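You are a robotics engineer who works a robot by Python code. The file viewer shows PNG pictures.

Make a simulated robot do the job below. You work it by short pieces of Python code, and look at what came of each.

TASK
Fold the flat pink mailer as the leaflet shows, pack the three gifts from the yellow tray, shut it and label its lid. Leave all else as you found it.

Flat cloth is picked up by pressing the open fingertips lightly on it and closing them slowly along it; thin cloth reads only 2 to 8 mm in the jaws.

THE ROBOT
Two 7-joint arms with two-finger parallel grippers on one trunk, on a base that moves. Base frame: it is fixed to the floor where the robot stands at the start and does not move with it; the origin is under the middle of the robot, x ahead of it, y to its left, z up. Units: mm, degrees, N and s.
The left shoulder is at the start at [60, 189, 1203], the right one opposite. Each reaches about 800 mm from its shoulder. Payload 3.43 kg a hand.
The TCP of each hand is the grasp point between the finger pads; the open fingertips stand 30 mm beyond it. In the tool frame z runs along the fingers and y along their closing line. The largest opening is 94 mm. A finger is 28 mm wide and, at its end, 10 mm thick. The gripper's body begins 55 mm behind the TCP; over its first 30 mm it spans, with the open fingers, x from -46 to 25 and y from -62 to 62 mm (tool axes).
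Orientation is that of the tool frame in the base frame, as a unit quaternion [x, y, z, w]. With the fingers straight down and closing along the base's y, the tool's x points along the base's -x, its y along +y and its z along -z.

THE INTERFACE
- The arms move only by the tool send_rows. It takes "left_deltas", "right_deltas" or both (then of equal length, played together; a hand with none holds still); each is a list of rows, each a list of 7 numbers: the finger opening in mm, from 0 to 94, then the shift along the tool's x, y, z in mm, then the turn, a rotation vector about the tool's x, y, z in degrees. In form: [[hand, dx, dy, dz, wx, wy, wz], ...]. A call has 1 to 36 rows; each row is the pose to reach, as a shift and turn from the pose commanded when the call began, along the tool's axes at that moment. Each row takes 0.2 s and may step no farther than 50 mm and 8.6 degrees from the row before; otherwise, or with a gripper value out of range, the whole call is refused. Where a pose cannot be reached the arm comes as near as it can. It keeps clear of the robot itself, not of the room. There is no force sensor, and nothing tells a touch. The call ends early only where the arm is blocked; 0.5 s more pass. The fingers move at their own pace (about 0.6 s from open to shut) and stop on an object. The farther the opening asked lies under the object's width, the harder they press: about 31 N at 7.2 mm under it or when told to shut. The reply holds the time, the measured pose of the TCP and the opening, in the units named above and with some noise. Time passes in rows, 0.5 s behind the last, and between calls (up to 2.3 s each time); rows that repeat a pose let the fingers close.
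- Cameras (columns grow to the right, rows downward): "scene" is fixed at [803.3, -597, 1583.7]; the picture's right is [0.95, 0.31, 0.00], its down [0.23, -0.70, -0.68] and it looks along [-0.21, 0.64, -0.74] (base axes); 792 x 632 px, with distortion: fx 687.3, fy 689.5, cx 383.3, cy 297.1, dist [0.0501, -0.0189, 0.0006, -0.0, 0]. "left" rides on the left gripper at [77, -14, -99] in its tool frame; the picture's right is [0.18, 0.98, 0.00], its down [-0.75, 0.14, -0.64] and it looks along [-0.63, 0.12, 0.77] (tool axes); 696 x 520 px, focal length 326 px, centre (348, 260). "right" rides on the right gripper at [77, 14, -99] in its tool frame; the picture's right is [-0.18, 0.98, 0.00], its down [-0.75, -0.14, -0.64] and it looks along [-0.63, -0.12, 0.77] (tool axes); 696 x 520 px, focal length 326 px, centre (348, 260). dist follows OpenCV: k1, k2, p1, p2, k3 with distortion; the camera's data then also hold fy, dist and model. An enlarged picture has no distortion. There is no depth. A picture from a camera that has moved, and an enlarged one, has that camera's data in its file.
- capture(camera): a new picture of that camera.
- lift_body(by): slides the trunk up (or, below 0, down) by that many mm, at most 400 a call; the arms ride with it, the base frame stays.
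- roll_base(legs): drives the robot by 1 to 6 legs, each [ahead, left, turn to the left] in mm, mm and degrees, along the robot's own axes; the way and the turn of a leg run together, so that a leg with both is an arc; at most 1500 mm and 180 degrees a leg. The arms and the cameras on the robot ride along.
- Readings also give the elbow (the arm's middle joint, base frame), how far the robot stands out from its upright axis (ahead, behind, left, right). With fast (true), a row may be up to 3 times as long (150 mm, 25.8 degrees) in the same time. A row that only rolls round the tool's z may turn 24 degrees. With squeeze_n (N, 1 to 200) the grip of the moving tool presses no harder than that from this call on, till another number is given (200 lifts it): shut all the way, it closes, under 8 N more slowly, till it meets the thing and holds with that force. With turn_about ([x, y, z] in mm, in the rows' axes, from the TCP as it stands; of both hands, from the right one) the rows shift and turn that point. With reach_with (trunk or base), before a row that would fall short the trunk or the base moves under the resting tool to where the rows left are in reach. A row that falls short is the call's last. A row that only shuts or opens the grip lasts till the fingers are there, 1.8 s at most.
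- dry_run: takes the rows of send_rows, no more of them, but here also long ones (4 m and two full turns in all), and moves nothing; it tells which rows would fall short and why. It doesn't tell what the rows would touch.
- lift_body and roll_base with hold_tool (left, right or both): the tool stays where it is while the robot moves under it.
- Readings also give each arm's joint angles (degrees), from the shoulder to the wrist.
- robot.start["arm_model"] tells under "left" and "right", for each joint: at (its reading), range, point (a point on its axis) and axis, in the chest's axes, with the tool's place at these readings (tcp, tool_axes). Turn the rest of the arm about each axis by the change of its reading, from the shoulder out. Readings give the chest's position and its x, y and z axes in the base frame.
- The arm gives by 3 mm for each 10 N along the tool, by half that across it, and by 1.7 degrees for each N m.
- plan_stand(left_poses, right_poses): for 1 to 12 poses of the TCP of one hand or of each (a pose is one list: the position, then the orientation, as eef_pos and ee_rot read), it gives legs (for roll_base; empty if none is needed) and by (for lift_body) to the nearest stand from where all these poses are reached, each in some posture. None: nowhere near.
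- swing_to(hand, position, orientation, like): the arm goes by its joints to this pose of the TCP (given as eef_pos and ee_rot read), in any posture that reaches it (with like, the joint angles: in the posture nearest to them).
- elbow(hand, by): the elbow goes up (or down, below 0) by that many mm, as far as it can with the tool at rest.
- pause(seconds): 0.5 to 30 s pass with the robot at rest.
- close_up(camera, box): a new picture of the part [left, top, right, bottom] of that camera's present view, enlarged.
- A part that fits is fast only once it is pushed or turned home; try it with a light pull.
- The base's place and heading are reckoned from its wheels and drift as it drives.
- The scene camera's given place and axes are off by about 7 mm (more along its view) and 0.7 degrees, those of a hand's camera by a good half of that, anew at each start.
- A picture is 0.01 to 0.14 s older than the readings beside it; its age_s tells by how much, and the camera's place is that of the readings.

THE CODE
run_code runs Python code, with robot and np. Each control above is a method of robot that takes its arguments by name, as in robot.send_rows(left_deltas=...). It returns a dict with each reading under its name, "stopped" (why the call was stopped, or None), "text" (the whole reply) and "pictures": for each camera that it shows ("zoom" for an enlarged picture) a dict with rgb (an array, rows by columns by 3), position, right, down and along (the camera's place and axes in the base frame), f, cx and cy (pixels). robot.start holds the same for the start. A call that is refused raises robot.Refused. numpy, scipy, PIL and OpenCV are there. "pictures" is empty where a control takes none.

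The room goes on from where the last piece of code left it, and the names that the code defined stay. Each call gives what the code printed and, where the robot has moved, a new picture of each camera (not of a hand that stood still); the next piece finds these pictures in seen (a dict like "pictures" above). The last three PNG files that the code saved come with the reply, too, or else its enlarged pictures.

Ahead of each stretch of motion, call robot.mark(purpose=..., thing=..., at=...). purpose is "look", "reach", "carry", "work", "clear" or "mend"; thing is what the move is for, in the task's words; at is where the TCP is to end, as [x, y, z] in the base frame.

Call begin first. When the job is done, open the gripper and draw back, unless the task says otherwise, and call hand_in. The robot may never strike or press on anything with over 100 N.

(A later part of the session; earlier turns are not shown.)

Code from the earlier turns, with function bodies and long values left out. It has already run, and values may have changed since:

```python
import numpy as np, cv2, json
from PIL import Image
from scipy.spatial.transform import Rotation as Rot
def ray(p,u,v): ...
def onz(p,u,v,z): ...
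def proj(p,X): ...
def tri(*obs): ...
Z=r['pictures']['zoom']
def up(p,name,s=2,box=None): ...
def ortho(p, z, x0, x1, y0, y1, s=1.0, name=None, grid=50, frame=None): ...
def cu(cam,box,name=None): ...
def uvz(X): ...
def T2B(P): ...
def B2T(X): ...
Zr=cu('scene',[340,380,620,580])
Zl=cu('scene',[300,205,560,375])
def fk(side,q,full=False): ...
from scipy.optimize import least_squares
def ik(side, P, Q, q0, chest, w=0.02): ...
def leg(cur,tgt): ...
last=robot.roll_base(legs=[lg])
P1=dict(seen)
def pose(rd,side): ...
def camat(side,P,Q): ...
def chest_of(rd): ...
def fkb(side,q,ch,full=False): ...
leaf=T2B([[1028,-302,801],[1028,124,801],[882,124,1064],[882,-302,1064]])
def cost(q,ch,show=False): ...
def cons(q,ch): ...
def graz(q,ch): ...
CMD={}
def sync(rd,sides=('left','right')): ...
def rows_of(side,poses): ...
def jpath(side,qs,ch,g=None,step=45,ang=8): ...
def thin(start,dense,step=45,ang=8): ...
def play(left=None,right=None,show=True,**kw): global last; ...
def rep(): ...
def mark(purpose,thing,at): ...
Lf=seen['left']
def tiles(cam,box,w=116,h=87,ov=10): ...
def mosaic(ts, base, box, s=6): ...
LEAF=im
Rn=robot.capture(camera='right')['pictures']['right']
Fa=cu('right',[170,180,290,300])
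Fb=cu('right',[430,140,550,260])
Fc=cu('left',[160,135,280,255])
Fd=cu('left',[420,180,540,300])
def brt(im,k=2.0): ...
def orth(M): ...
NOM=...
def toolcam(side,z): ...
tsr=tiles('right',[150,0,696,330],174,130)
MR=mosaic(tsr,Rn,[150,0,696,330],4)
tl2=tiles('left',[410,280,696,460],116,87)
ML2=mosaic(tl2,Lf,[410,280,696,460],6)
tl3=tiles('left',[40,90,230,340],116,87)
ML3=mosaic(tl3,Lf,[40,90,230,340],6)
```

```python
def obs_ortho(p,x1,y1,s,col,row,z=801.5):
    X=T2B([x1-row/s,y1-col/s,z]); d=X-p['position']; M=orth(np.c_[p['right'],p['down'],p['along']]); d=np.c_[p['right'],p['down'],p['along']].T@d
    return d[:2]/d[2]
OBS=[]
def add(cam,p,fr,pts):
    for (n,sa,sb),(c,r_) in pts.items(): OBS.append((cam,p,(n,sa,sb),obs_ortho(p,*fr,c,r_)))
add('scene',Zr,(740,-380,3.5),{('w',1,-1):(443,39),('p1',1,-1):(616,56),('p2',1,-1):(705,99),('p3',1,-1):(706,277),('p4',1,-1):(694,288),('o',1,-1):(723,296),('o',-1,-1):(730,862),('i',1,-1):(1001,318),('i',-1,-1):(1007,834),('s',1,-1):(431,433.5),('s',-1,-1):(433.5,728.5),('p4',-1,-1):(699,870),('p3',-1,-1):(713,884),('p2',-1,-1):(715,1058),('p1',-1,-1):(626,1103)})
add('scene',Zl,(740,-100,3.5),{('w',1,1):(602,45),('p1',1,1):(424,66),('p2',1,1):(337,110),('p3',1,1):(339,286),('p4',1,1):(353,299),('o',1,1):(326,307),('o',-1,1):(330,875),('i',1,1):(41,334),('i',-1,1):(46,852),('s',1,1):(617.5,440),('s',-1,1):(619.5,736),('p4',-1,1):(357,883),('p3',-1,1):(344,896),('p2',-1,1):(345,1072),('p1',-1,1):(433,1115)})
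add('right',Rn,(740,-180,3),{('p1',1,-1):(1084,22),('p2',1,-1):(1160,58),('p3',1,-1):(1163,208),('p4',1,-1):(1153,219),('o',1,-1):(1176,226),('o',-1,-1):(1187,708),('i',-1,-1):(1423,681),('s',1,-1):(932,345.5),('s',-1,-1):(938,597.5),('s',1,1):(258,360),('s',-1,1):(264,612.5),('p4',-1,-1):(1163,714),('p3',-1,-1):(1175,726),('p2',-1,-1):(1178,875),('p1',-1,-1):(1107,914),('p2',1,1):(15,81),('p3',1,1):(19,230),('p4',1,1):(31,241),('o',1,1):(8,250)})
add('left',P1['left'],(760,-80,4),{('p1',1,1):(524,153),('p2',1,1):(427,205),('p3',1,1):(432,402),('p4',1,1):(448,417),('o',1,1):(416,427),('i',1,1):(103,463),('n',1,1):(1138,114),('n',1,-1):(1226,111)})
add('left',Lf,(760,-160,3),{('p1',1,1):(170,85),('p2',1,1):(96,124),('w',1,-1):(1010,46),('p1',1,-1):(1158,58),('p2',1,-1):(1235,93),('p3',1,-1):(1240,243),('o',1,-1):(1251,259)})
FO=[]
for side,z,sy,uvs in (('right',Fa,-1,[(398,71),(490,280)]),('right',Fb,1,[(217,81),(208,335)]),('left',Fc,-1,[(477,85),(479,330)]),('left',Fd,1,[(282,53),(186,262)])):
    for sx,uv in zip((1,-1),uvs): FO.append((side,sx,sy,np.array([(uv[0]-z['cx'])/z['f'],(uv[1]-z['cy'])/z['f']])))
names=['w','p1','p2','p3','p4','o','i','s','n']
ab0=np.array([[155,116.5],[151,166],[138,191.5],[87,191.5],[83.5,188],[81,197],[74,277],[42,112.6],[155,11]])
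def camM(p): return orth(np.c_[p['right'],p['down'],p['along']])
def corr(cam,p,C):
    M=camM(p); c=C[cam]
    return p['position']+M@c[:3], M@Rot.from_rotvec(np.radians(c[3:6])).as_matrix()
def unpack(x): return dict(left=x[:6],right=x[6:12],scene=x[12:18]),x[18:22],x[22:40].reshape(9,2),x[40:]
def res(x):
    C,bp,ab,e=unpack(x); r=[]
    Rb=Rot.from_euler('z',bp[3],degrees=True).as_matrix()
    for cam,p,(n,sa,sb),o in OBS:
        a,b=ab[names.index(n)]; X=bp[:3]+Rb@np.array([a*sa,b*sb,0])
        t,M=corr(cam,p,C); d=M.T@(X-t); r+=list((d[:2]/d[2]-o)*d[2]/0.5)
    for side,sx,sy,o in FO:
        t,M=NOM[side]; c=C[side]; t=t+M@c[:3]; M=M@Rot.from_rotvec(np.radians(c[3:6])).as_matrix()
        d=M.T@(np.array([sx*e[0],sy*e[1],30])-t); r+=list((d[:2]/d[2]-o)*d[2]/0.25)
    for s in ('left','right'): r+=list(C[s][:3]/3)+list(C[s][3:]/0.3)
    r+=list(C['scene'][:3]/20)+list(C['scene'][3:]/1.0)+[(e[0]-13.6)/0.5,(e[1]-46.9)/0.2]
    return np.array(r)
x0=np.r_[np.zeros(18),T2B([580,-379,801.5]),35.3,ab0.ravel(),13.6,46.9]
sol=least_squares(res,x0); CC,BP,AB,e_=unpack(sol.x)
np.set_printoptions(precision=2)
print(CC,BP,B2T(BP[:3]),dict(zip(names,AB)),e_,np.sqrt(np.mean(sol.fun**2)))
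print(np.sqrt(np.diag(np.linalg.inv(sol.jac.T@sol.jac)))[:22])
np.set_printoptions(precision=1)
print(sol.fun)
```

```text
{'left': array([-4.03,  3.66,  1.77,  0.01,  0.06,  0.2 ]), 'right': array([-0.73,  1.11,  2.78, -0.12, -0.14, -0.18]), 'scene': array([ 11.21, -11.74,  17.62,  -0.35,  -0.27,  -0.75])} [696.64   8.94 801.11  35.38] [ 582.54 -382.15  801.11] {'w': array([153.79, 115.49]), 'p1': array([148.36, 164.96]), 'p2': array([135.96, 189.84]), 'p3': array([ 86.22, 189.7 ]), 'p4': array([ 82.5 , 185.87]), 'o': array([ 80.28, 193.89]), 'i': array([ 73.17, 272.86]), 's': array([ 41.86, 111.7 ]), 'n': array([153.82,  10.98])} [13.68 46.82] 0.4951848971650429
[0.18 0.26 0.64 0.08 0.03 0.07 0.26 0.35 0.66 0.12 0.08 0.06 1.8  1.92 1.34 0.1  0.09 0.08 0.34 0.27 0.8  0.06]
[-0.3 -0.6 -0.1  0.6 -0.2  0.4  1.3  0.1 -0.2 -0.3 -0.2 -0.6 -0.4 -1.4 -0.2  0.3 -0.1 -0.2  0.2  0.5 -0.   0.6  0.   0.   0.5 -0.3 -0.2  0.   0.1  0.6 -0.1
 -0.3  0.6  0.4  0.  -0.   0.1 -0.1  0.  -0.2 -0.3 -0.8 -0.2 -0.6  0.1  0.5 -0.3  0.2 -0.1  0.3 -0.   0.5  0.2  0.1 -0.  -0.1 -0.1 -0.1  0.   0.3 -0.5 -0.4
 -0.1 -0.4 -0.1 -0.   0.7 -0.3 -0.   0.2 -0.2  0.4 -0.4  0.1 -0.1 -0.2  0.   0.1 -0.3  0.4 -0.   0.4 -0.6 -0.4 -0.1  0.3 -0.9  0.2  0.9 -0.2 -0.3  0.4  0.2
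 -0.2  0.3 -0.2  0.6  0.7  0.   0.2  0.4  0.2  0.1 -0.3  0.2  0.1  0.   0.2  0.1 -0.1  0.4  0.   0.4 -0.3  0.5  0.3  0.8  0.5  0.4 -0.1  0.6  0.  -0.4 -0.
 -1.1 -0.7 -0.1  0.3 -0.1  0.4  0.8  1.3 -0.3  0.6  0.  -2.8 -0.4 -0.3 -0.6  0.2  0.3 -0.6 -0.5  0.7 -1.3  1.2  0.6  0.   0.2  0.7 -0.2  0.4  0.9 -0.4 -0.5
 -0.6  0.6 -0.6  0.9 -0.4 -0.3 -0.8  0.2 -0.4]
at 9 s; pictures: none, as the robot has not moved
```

```python
O=np.array([BP[0],BP[1],0.]); HD=BP[3]; RB=Rot.from_euler('z',HD,degrees=True).as_matrix(); ZT=799.7
def W(p): return np.array(p,float)@RB.T+O+np.array([0,0,ZT])      # mailer frame (a,b,h) -> base
def Wi(X): return (np.array(X,float)-O-np.array([0,0,ZT]))@RB
def fix(cam,p):
    t,M=corr(cam,p,CC); d=dict(p); d.update(position=t,right=M[:,0],down=M[:,1],along=M[:,2]); return d
def snap(cam): return fix(cam,robot.capture(camera=cam)['pictures'][cam])
def zoom(cam,box,name=None): return fix(cam,cu(cam,box,name))
def actual(side):
    p=robot.capture(camera=side)['pictures'][side]; t,R=NOM[side]; Q=camM(p)@R.T; return p['position']-Q@t,Q
def sync(rd=None,sides=('left','right')):
    for s in sides:
        P,Q=actual(s); CMD[s]=[P,Q,CMD[s][2]]
def rep():
    for s in ('left','right'):
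        P,Q=actual(s)
        print(s,'tcp',Wi(P),'err',(P-CMD[s][0])@RB,'roterr',np.degrees(Rot.from_matrix(Q@CMD[s][1].T).as_rotvec())@RB,'w',last[s+'_width'],'q',last[s+'_joint angles'])
    print('t',last['time'],'chest',Wi(last['chest position']))
def rot(ax,deg):
    v={'a':[1,0,0],'b':[0,1,0],'z':[0,0,1]}[ax] if isinstance(ax,str) else np.array(ax)/np.linalg.norm(ax)
    return Rot.from_rotvec(np.array(v,float)*np.radians(deg)).as_matrix()
D0=np.diag([-1.,1,-1])
def Qd(yaw=0,ta=0,tb=0):
    # fingers down, rolled by yaw; wrist leaned toward +a by ta, toward +b by tb (mailer frame)
    return rot('a',-tb)@rot('b',ta)@rot('z',yaw)@D0
def at(pt,Qm,g,off=(0,0,30)):
    off=np.array(off,float); return (W(np.array(pt,float)-Qm@off),RB@Qm,float(g))
def line(side,wps,step=40,ang=8,start=None,smooth=0):
    st=tuple(start if start is not None else CMD[side]); dense=[];pr=st
    for w in wps:
        rv=Rot.from_matrix(pr[1].T@w[1]).as_rotvec()
        n=max(2,int(max(np.linalg.norm(w[0]-pr[0])/3,np.degrees(np.linalg.norm(rv))/1)))
        for t in np.linspace(0,1,n+1)[1:]:
            dense.append((pr[0]+(w[0]-pr[0])*t,pr[1]@Rot.from_rotvec(rv*t).as_matrix(),pr[2]+(w[2]-pr[2])*t))
        pr=w
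    if smooth:
        Ps=np.array([st[0]]+[d[0] for d in dense]); n=len(Ps); out=[]
        for i in range(1,n):
            k=min(int(smooth/3),i,n-1-i); out.append((Ps[i-k:i+k+1].mean(0),dense[i-1][1],dense[i-1][2]))
        dense=out
    return thin(st,dense,step,ang)
def dry(left=None,right=None):
    n=max(len(left or []),len(right or []))
    idx=np.unique(np.round(np.linspace(0,n-1,min(n,36))).astype(int))
    a={s+'_deltas':rows_of(s,[p[min(i,len(p)-1)] for i in idx]) for s,p in (('left',left),('right',right)) if p}
    print(n,'rows:',robot.dry_run(**a)['text'])
def iks(side,poses,q0=None,ch=None,every=1):
    q=np.array(last[side+'_joint angles']) if q0 is None else q0; ch=ch or chest_of(last)
    for i,(P,Q,g) in enumerate(poses):
        q,e=ik(side,P,Q,q,ch)
        if i%every==0 or e>1 or i==len(poses)-1: print(i,q,round(e,1))
    return q
sync(); rep()
QH=Qd(0,-35); HOLD=lambda h:at([0,0,h],QH,94,(13.7,0,30))
QL=Qd(90,3); wL=50
PAD=lambda a,h,Q=QL,w=wL,b=30:at([a,b,h],Q,w,(0,-w/2,30))
pr=line('right',[HOLD(40),HOLD(8)])
cur=CMD['left']
pl=line('left',[(cur[0]+RB@np.array([-70,-10,0]),cur[1]@rot('z',8),94),PAD(165,60),PAD(160,8)],smooth=40)
iks('right',pr,every=3);iks('left',pl,every=3); dry(pl,pr)
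for P,Q,g in pl[::2]: print(Wi(P+30*Q[:,2]),g)
print(Wi(leaf))
```

```text
left tcp [278.8 298.8 356.1] err [0. 0. 0.] roterr [0. 0. 0.] w 93.8 q [9.4, 55.0, -3.1, 51.1, 0.4, 49.9, 164.1]
right tcp [ -85.7 -103.8  179.8] err [0. 0. 0.] roterr [0. 0. 0.] w 93.5 q [-16.1, 17.9, 27.6, 121.4, -0.1, 13.0, 16.2]
t 8.5 chest [-415.3    4.8  402.6]
0 [-21.   11.8  45.1 109.4 -17.7   7.9  38.4] 0.0
3 [-34.1   1.7  92.   65.4 -98.8  15.2 130. ] 0.1
5 [ -38.3   20.8   92.    51.1 -119.9   24.1  155.1] 0.0
0 [  9.7  43.9   1.8  65.8   0.7  41.7 158.9] 0.0
3 [  4.5  38.5   8.1  78.3   3.7  34.7 140.3] 0.0
6 [ -3.5  46.5  10.1  75.6   4.3  36.3 125.3] 0.0
9 [-12.3  60.2   8.8  65.7   2.6  42.9 113.3] 0.0
12 [-17.9  78.9   5.9  51.1   1.3  47.  107. ] 0.0
13 rows: every row is in reach
[252.9 294.7 328.8] 94.0
[211.6 254.4 292.8] 88.05288405525877
[195.5 201.6 239.3] 79.34282956227526
[179.1 149.7 186.1] 70.63277506929174
[162.5  98.6 133.2] 61.92272057630823
[146.1  49.1  80.3] 53.21266608332472
[135.   30.    9.3] 50.0
[[447.3  69.4   1.3]
 [457.5 495.3   1.3]
 [311.5 498.8 264.3]
 [301.3  72.9 264.3]]
at 9 s; pictures: scene
```

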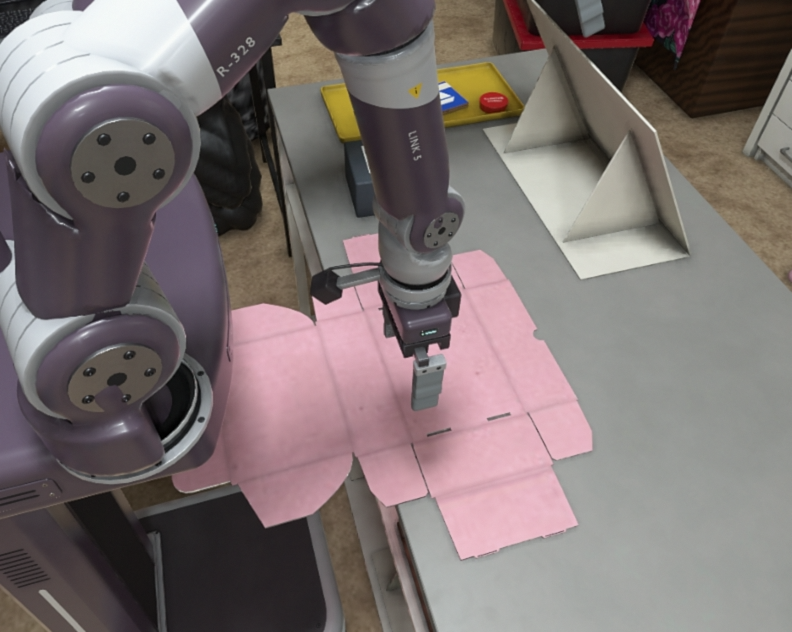

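```python
QH=rot('z',29.5)@Qd(0,-35); HOLD=lambda h:at([-2,15,h],QH,94,(13.7,0,30))
pr=line('right',[HOLD(50),HOLD(8)],step=17,ang=4,smooth=25)
pl=line('left',[(cur[0]+RB@np.array([-70,-10,0]),cur[1]@rot('z',8),94),PAD(165,60),PAD(160,8)],step=36,smooth=40)
print(len(pr),len(pl)); iks('right',pr,every=3)
mark('reach','pink mailer: front wall',pl[-1][0])
play(pl,pr)
```

```text
14 14
0 [-18.1  19.3  28.7 120.2  -0.5   9.   16.1] 0.0
3 [-22.3  21.6  34.7 116.2   6.4  -4.4   6. ] 0.1
6 [-25.8  26.4  38.9 111.5   2.5 -17.9   5.7] 0.0
9 [-28.3  32.9  42.3 105.2   0.8 -30.5   2.2] 0.0
12 [-29.3  41.9  44.5  97.3  -0.3 -38.5   0. ] 0.0
13 [-29.3  45.2  44.8  94.7  -0.3 -39.5   0. ] 0.0
left tcp [139.5  28.4  40.8] err [ 2.9 -1.6  1.6] roterr [-0.1 -0.   0. ] w 49.9 q [-18.1, 79.9, 1.8, 54.3, 1.4, 46.8, 107.2]
right tcp [-9.  12.1 41.5] err [-1.8  0.   1.1] roterr [ 0.  -0.3  0.1] w 93.5 q [-29.1, 21.8, 84.5, 64.1, -0.4, -25.7, -0.2]
t 12.7 chest [-415.8    6.5  399.7]
at 13 s; pictures: scene, right, left
```

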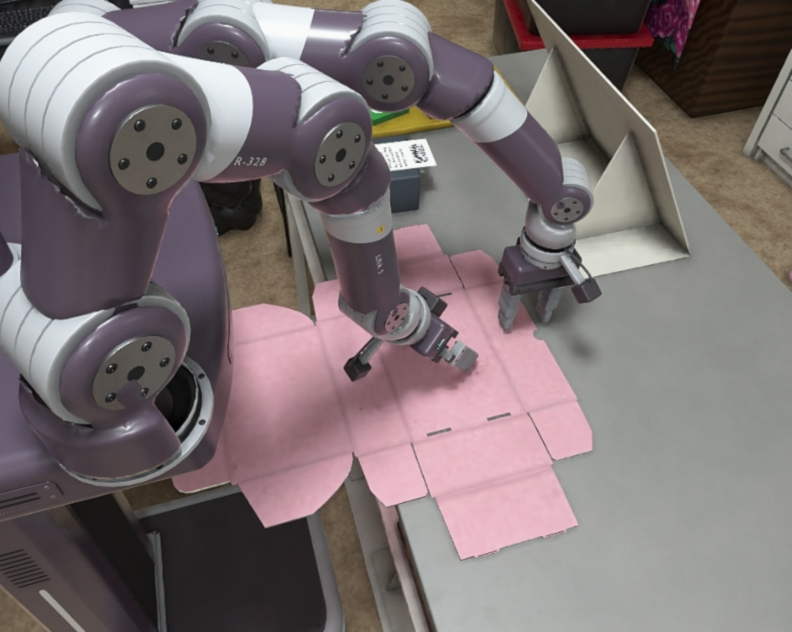

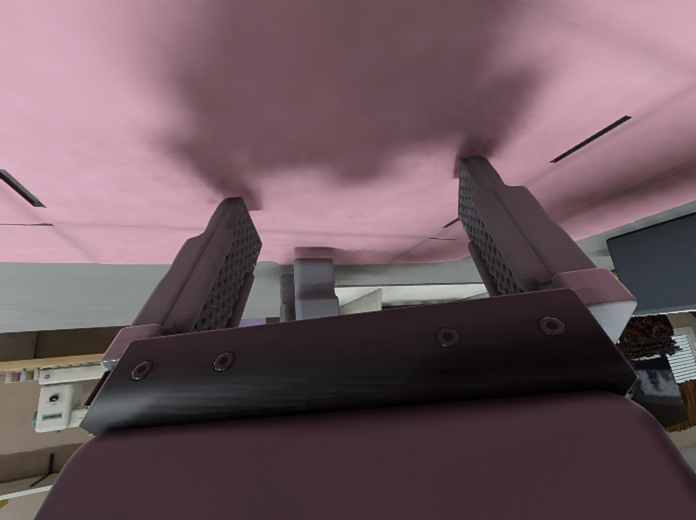

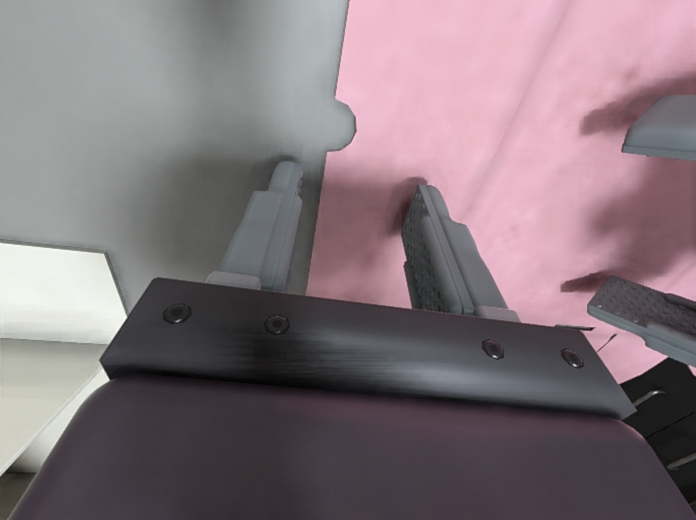

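```python
def om(p,h,a0,a1,b0,b1,s,name=None,grid=20): return ortho(p,h,a0,a1,b0,b1,s,name,grid,W)
om(fix('scene',Z),1.5,-400,170,-290,290,2.2,'a.png');
Lz=zoom('left',[240,70,470,260],'b.png')
om(Lz,1.5,70,190,-40,80,8,'c.png',10);
Lc=snap('left'); Rc=snap('right')
for n,uv in dict(r=(489,280),).items(): pass
print('pad corners',[Wi(actual('left')[0]+actual('left')[1]@np.array([sx*13.7,-25,30])) for sx in (1,-1)])
print(Wi(last['left_eef_pos']),Wi(last['right_eef_pos']))
```

```text
pad corners [array([162.9,  14.7,   9.6]), array([162.9,  42.1,   9.5])]
[138.5  28.6  41.6] [-8.9 11.3 40.4]
at 13 s; pictures: a.png, b.png, c.png
```

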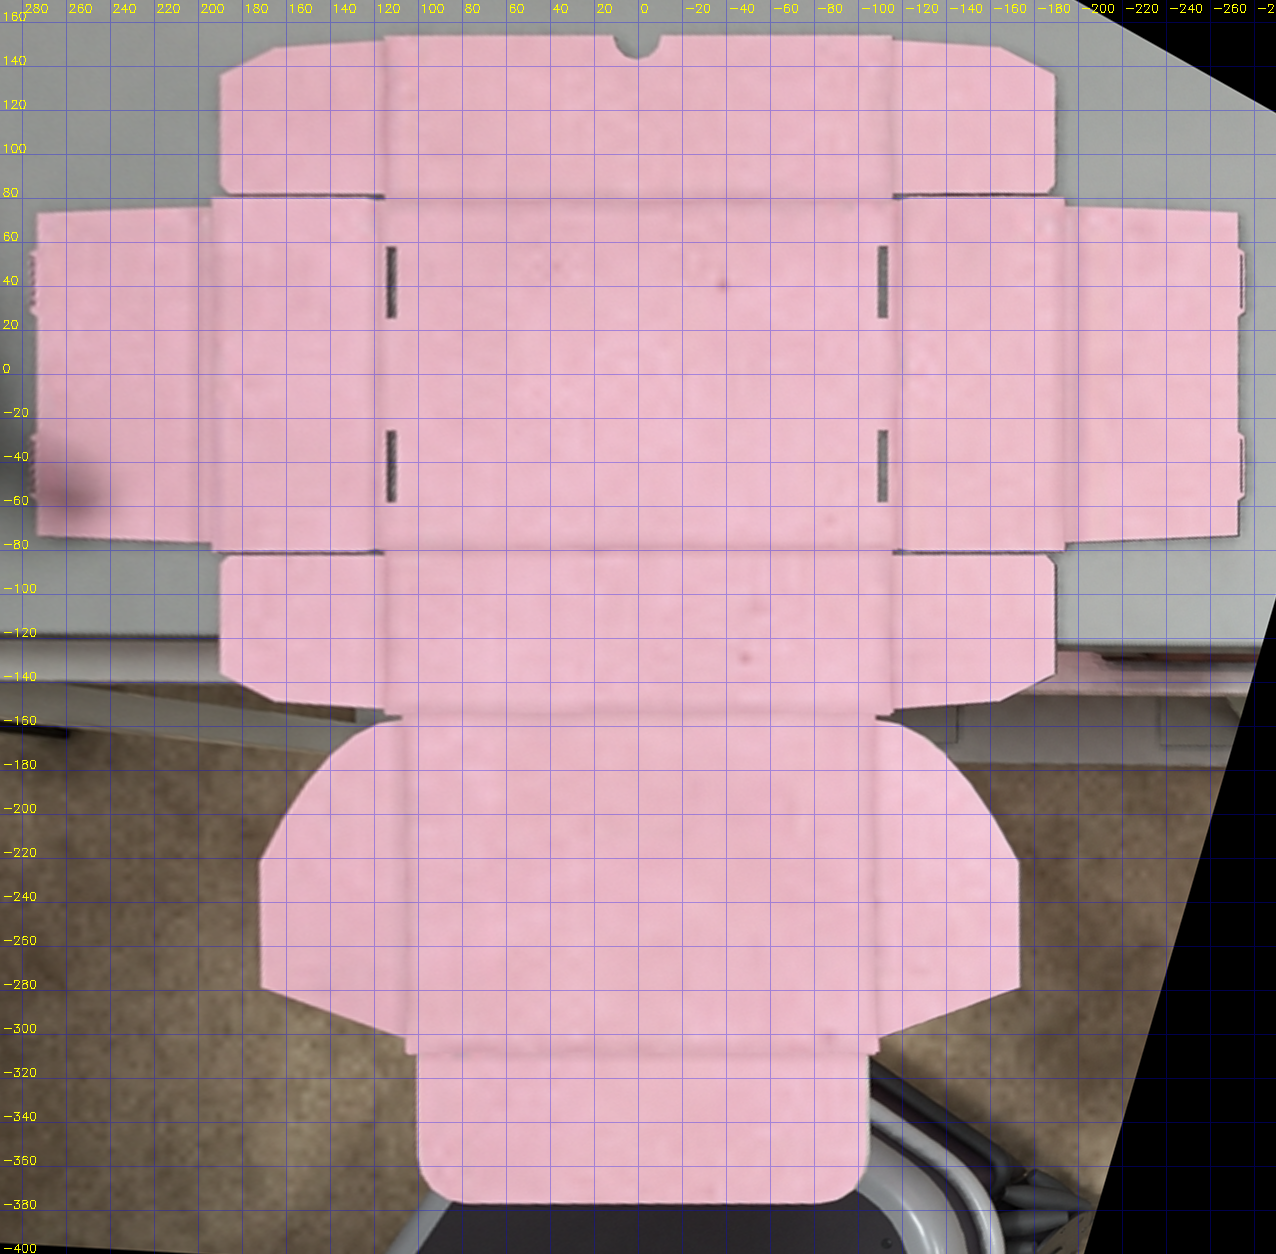

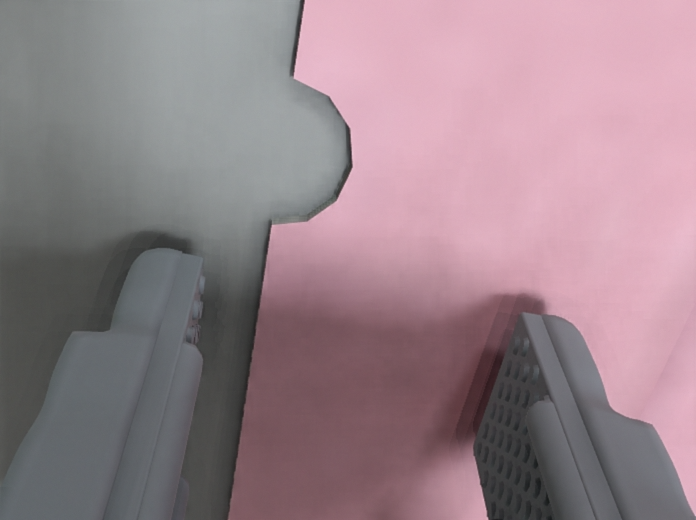

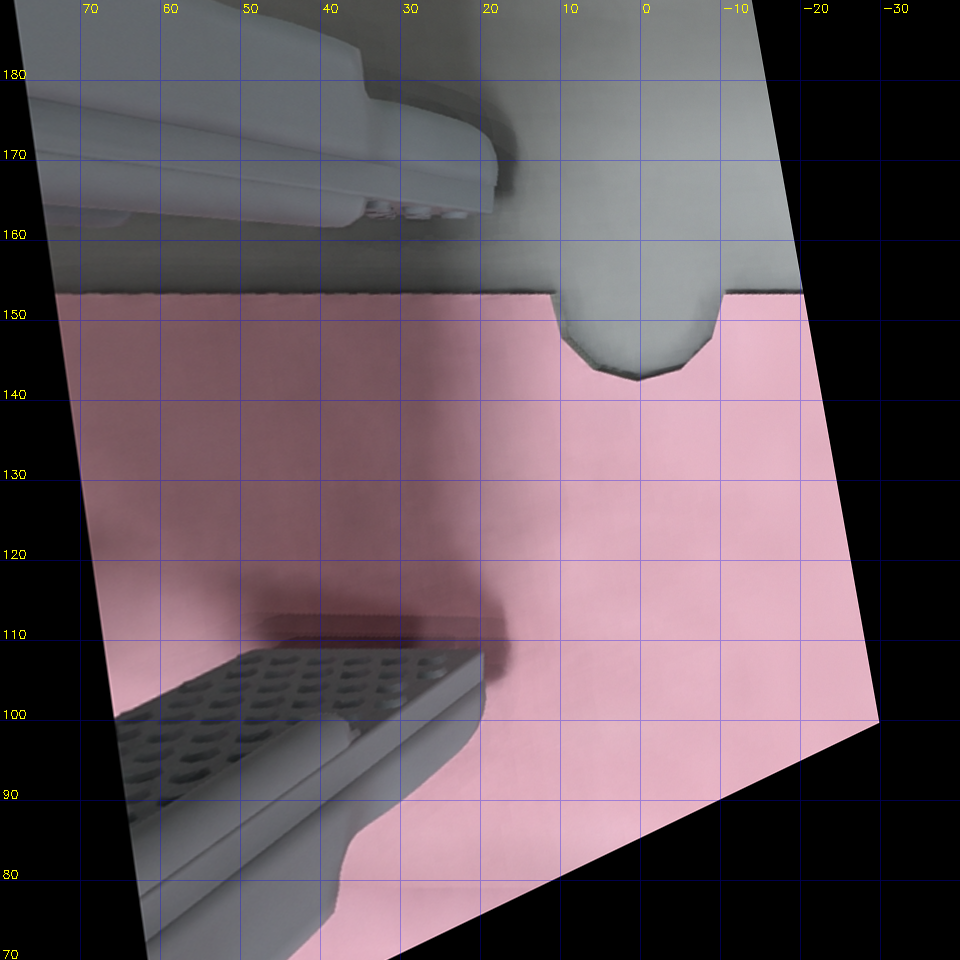

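```python
sync()
pr=line('right',[HOLD(-2.2)],step=4)
pl=line('left',[PAD(157,1.5),PAD(156,-1.3)],step=4); pl+=line('left',[PAD(151,-1.3)],step=2,start=pl[-1])
mark('work','pink mailer: front wall',pl[-1][0])
play(pl,pr)
def tip(side,off): 
    P,Q=actual(side); return Wi(P+Q@np.array(off,float))
print(tip('left',(0,-25,30)),tip('right',(13.7,52,30)),tip('right',(13.7,-52,30)))
Lz=zoom('left',[240,70,470,260],'b.png'); om(Lz,1.5,120,190,-30,80,8,'c.png',10);
```

```text
left tcp [130.5  29.3  31.5] err [ 2.9 -0.7  1.5] roterr [-0.1 -0.5 -0. ] w 49.9 q [-18.3, 78.8, 3.5, 56.6, 1.3, 43.4, 107.4]
right tcp [-8.4 11.4 37. ] err [-1.2 -0.7  6.8] roterr [ 0.1 -0.2 -0.4] w 93.5 q [-29.0, 23.6, 84.1, 62.8, -0.2, -25.7, 0.1]
t 14.3 chest [-417.8    6.   401.2]
[154.1  29.3   0.4] [-28.3  59.8   4.6] [ 22.2 -31.1   4.6]
at 14 s; pictures: scene, right, left, b.png, c.png
```

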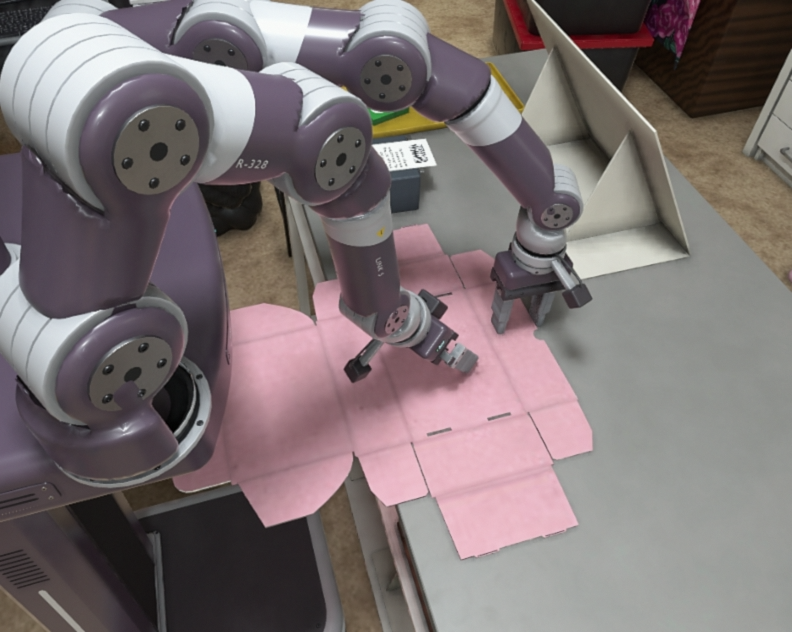

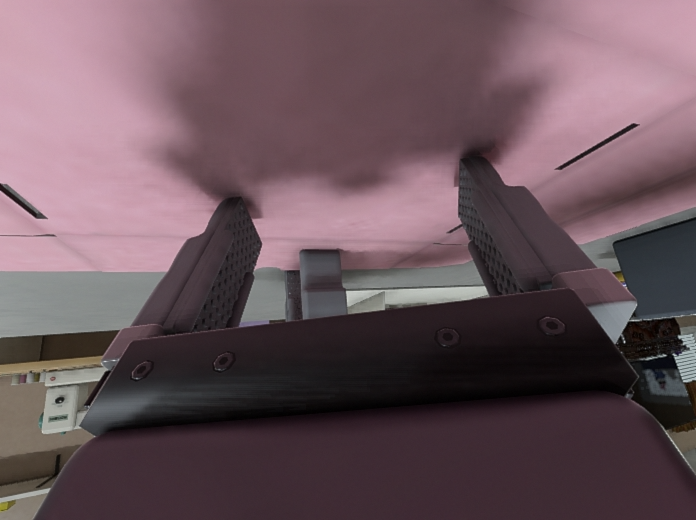

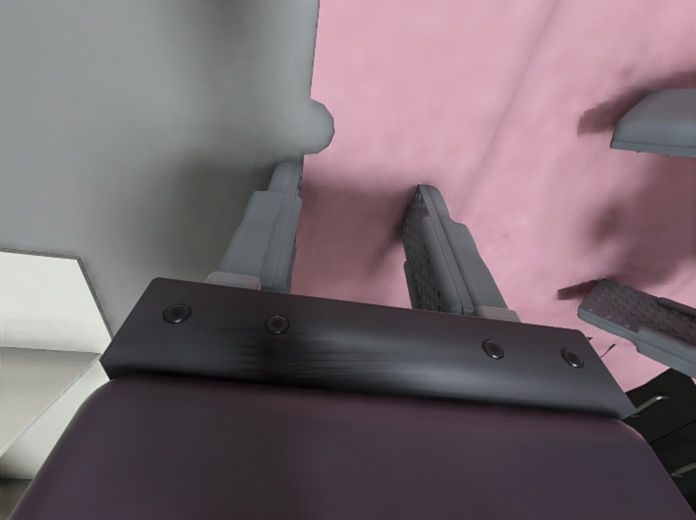

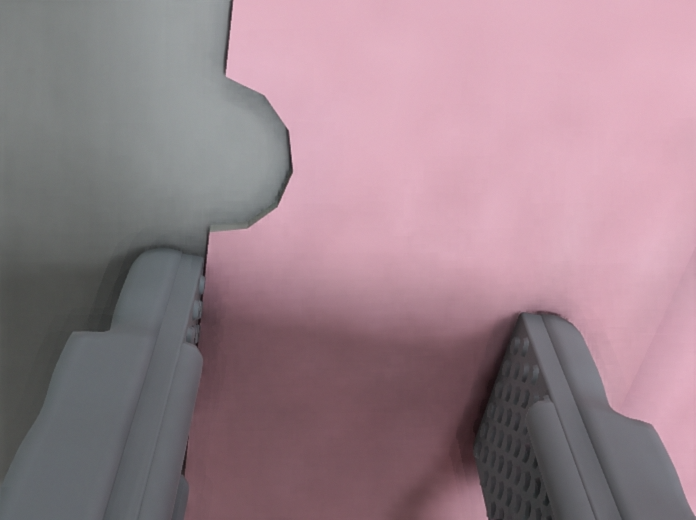

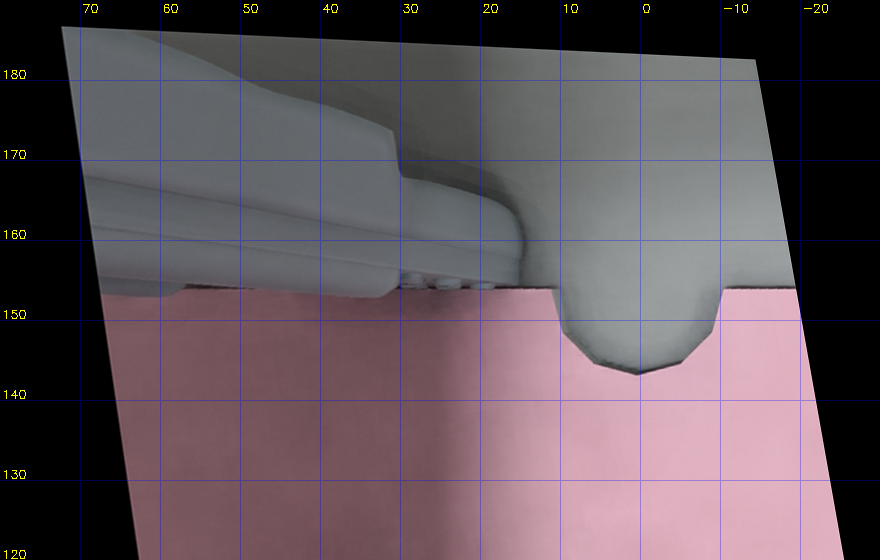

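```python
Rc=snap('right');Lc=snap('left')
Rz=zoom('right',[420,80,660,260],'a.png'); Rz2=zoom('right',[0,140,280,280],'b.png')
Lz=zoom('left',[540,60,696,380],'c.png')
P,Q=actual('right')
for sx in (1,-1):
  for sy in (1,-1):
    X=P+Q@np.array([13.7*sx,46.8*sy,30]); print(sx,sy,Wi(X),proj(Lz,X),proj(Rz if sy>0 else Rz2,X))
print(proj(Rz,W([[-58.3,114,1.5],[-58.3,109.4,1.5],[-25.5,114,1.5],[-25.5,109.4,1.5],[25.5,114,1.5],[25.5,109.4,1.5],[58.3,114,1.5],[58.3,109.4,1.5],[80,116,1.5]])))
print(proj(Rz2,W([[58.3,-114,1.5],[58.3,-109.4,1.5],[80,-116,1.5]])))
print(last['text'])
```

```text
1 1 [-25.8  55.3   4.6] [[562.4 360.4]] [[115.5 228.4]]
1 -1 [ 19.7 -26.5   4.6] [[637.1  97.2]] [[600.4 226.7]]
-1 1 [-6.3 66.1 20.4] [[521.2 410.8]] [[110.  392.4]]
-1 -1 [ 39.2 -15.7  20.4] [[580.7 154.2]] [[654.3 347.7]]
[[629.8 119.2]
 [608.1 114. ]
 [401.4 251.9]
 [381.5 249. ]
 [179.7 380.6]
 [162.5 379.5]
 [ 83.8 436.3]
 [ 68.1 435.7]
 [ 39.1 466. ]]
[[ 83.9 275.2]
 [115.9 276.3]
 [126.5 317.2]]
time: 14.3
left_eef_pos: [784.7, 107.8, 830.7]
left_ee_rot: [0.888, -0.459, -0.009, 0.02]
left_width: 49.9
left_joint angles: [-18.3, 78.8, 3.5, 56.6, 1.3, 43.4, 107.4]
left_elbow: [597.1, 56.0, 1218.2]
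right_eef_pos: [683.6, 15.0, 835.6]
right_ee_rot: [-0.509, 0.806, 0.162, 0.255]
right_width: 93.5
right_joint angles: [-29.0, 23.6, 84.1, 62.8, -0.2, -25.7, 0.1]
right_elbow: [598.8, -162.4, 1263.3]
left joints allow a turn about the tool's z of: [280.0, -60.0]
right joints allow a turn about the tool's z of: [170.0, -170.0]
trunk travel left (down, up): [-775.0, 215.0]
robot x, y, heading: [352.5, -229.9, 35.3]
stands out: [607.0, 251.0, 271.0, 278.0]
chest position: [352.5, -228.1, 1200.9]
chest axes: [[0.8163, 0.5776, -0.0003], [-0.5776, 0.8163, 0.0004], [0.0005, -0.0001, 1.0]]
at 14 s; pictures: a.png, b.png, c.png
```

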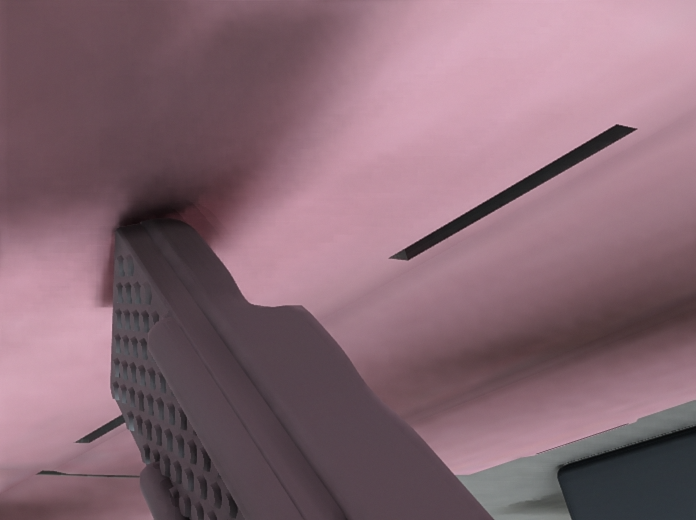

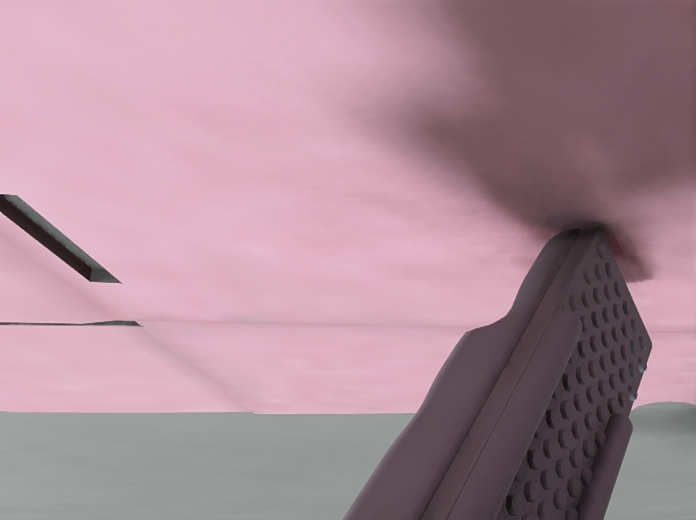

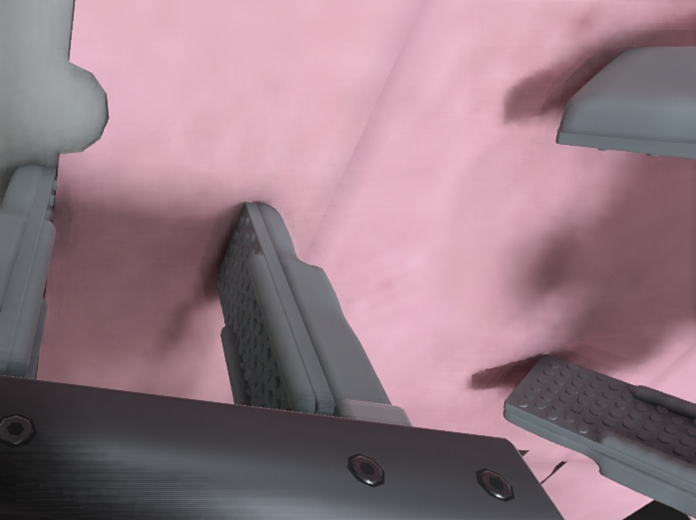

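```python
MODEL={}
def half(pts): return [(a,b) for a,b in pts]
A_=79.;B_=118.;HT=0.75
def Hinge(p,ax,deg):
    M=np.eye(4); R=rot(ax,deg); p=np.array(p,float); M[:3,:3]=R; M[:3,3]=p-R@p; return M
def panels(an,bp=(0,0,0)):
    g=lambda k:an.get(k,0.)
    M0=np.eye(4); M0[:3,:3]=rot('z',bp[2]); M0[:2,3]=bp[:2]
    out={}
    def put(n,M,pts): out[n]=(np.c_[np.array(pts,float),np.full(len(pts),HT),np.ones(len(pts))]@M.T)[:,:3]
    put('base',M0,[(A_,B_),(A_,-B_),(-A_,-B_),(-A_,B_)])
    Mf=M0@Hinge([A_,0,HT],'b',-g('f')); Mb=M0@Hinge([-A_,0,HT],'b',g('b'))
    put('f',Mf,[(A_,115.5),(153.8,115.5),(153.8,11),(143,0),(153.8,-11),(153.8,-115.5),(A_,-115.5)])
    put('b',Mb,[(-A_,115.5),(-155,115.5),(-155,-115.5),(-A_,-115.5)])
    Ml=Mb@Hinge([-155,0,HT],'b',g('lid')); put('lid',Ml,[(-155,107.5),(-308.5,107.5),(-308.5,-107.5),(-155,-107.5)])
    put('t',Ml@Hinge([-308.5,0,HT],'b',g('t')),[(-308.5,103),(-357,103),(-371,97),(-377,83),(-377,-83),(-371,-97),(-357,-103),(-308.5,-103)])
    ear=[(82.5,115.5),(82.5,186),(86.2,189.7),(136,189.8),(148.4,165),(151.8,115.5)]
    for s,n in ((1,'L'),(-1,'R')):
        put('fe'+n,Mf@Hinge([0,s*115.5,HT],'a',s*g('fe'+n)),[(a,s*b) for a,b in ear])
        put('be'+n,Mb@Hinge([0,s*115.5,HT],'a',s*g('be'+n)),[(-a,s*b) for a,b in ear])
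        put('d'+n,Ml@Hinge([0,s*107.5,HT],'a',s*g('d'+n)),[(a,s*b) for a,b in [(-157,107.5),(-159,119),(-165,130),(-175,141),(-190,153),(-205,163),(-222,172.5),(-279,172.5),(-302,107.5)]])
        Ms=M0@Hinge([0,s*B_,HT],'a',s*g('s'+n)); put('s'+n,Ms,[(80.3,s*B_),(80.3,s*193.9),(-80.3,s*193.9),(-80.3,s*B_)])
        M1=Ms@Hinge([0,s*193.9,HT],'a',s*g('k'+n)); M2=M1@Hinge([0,s*200,HT],'a',s*g('i'+n))
        put('i'+n,M2,[(76.3,s*200),(73.2,s*272.9),(57,s*272.9),(55,s*275.6),(29,s*275.6),(27,s*272.9),(-27,s*272.9),(-29,s*275.6),(-55,s*275.6),(-57,s*272.9),(-73.2,s*272.9),(-76.3,s*200)])
        for sa in (1,-1): put('slot%s%d'%(n,sa),M0,[(sa*25.5,s*109.4),(sa*58.3,s*109.4),(sa*58.3,s*114),(sa*25.5,s*114)]); out['slot%s%d'%(n,sa)][:,2]=1.5
    return out
def overlay(p,an,bp=(0,0,0),name=None,s=1,only=None,extra=None):
    im=cv2.resize(p['rgb'],None,fx=s,fy=s,interpolation=cv2.INTER_CUBIC).copy()
    polys=panels(an,bp)
    if extra: polys.update(extra)
    for n,pts in polys.items():
        if only and n not in only: continue
        for i in range(len(pts)):
            seg=W(np.linspace(pts[i],pts[(i+1)%len(pts)],12)); seg=seg[((seg-p['position'])@p['along'])>15]
            if len(seg)>1:
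                uv=np.clip((proj(p,seg)+0.5)*s-0.5,-5000,5000); cv2.polylines(im,[np.round(uv*8).astype(np.int32)],False,(0,255,0),1,cv2.LINE_AA,3)
    if name: Image.fromarray(im).save(name)
    return im
def pads():
    out={}
    for s in ('left','right'):
        P,Q=actual(s); w=last[s+'_width']/2
        for sy in (1,-1): out[s+str(sy)]=np.array([Wi(P+Q@np.array([x,sy*w,z])) for x,z in ((13.7,30),(-13.7,30),(-13.7,0),(13.7,0))])
    return out
overlay(Lc,{},name='a.png',s=2,extra=pads());overlay(Rc,{},name='b.png',s=2,extra=pads()); overlay(snap('scene'),{},name='c.png',s=2,extra=pads());
```

```text
at 14 s; pictures: a.png, b.png, c.png
```

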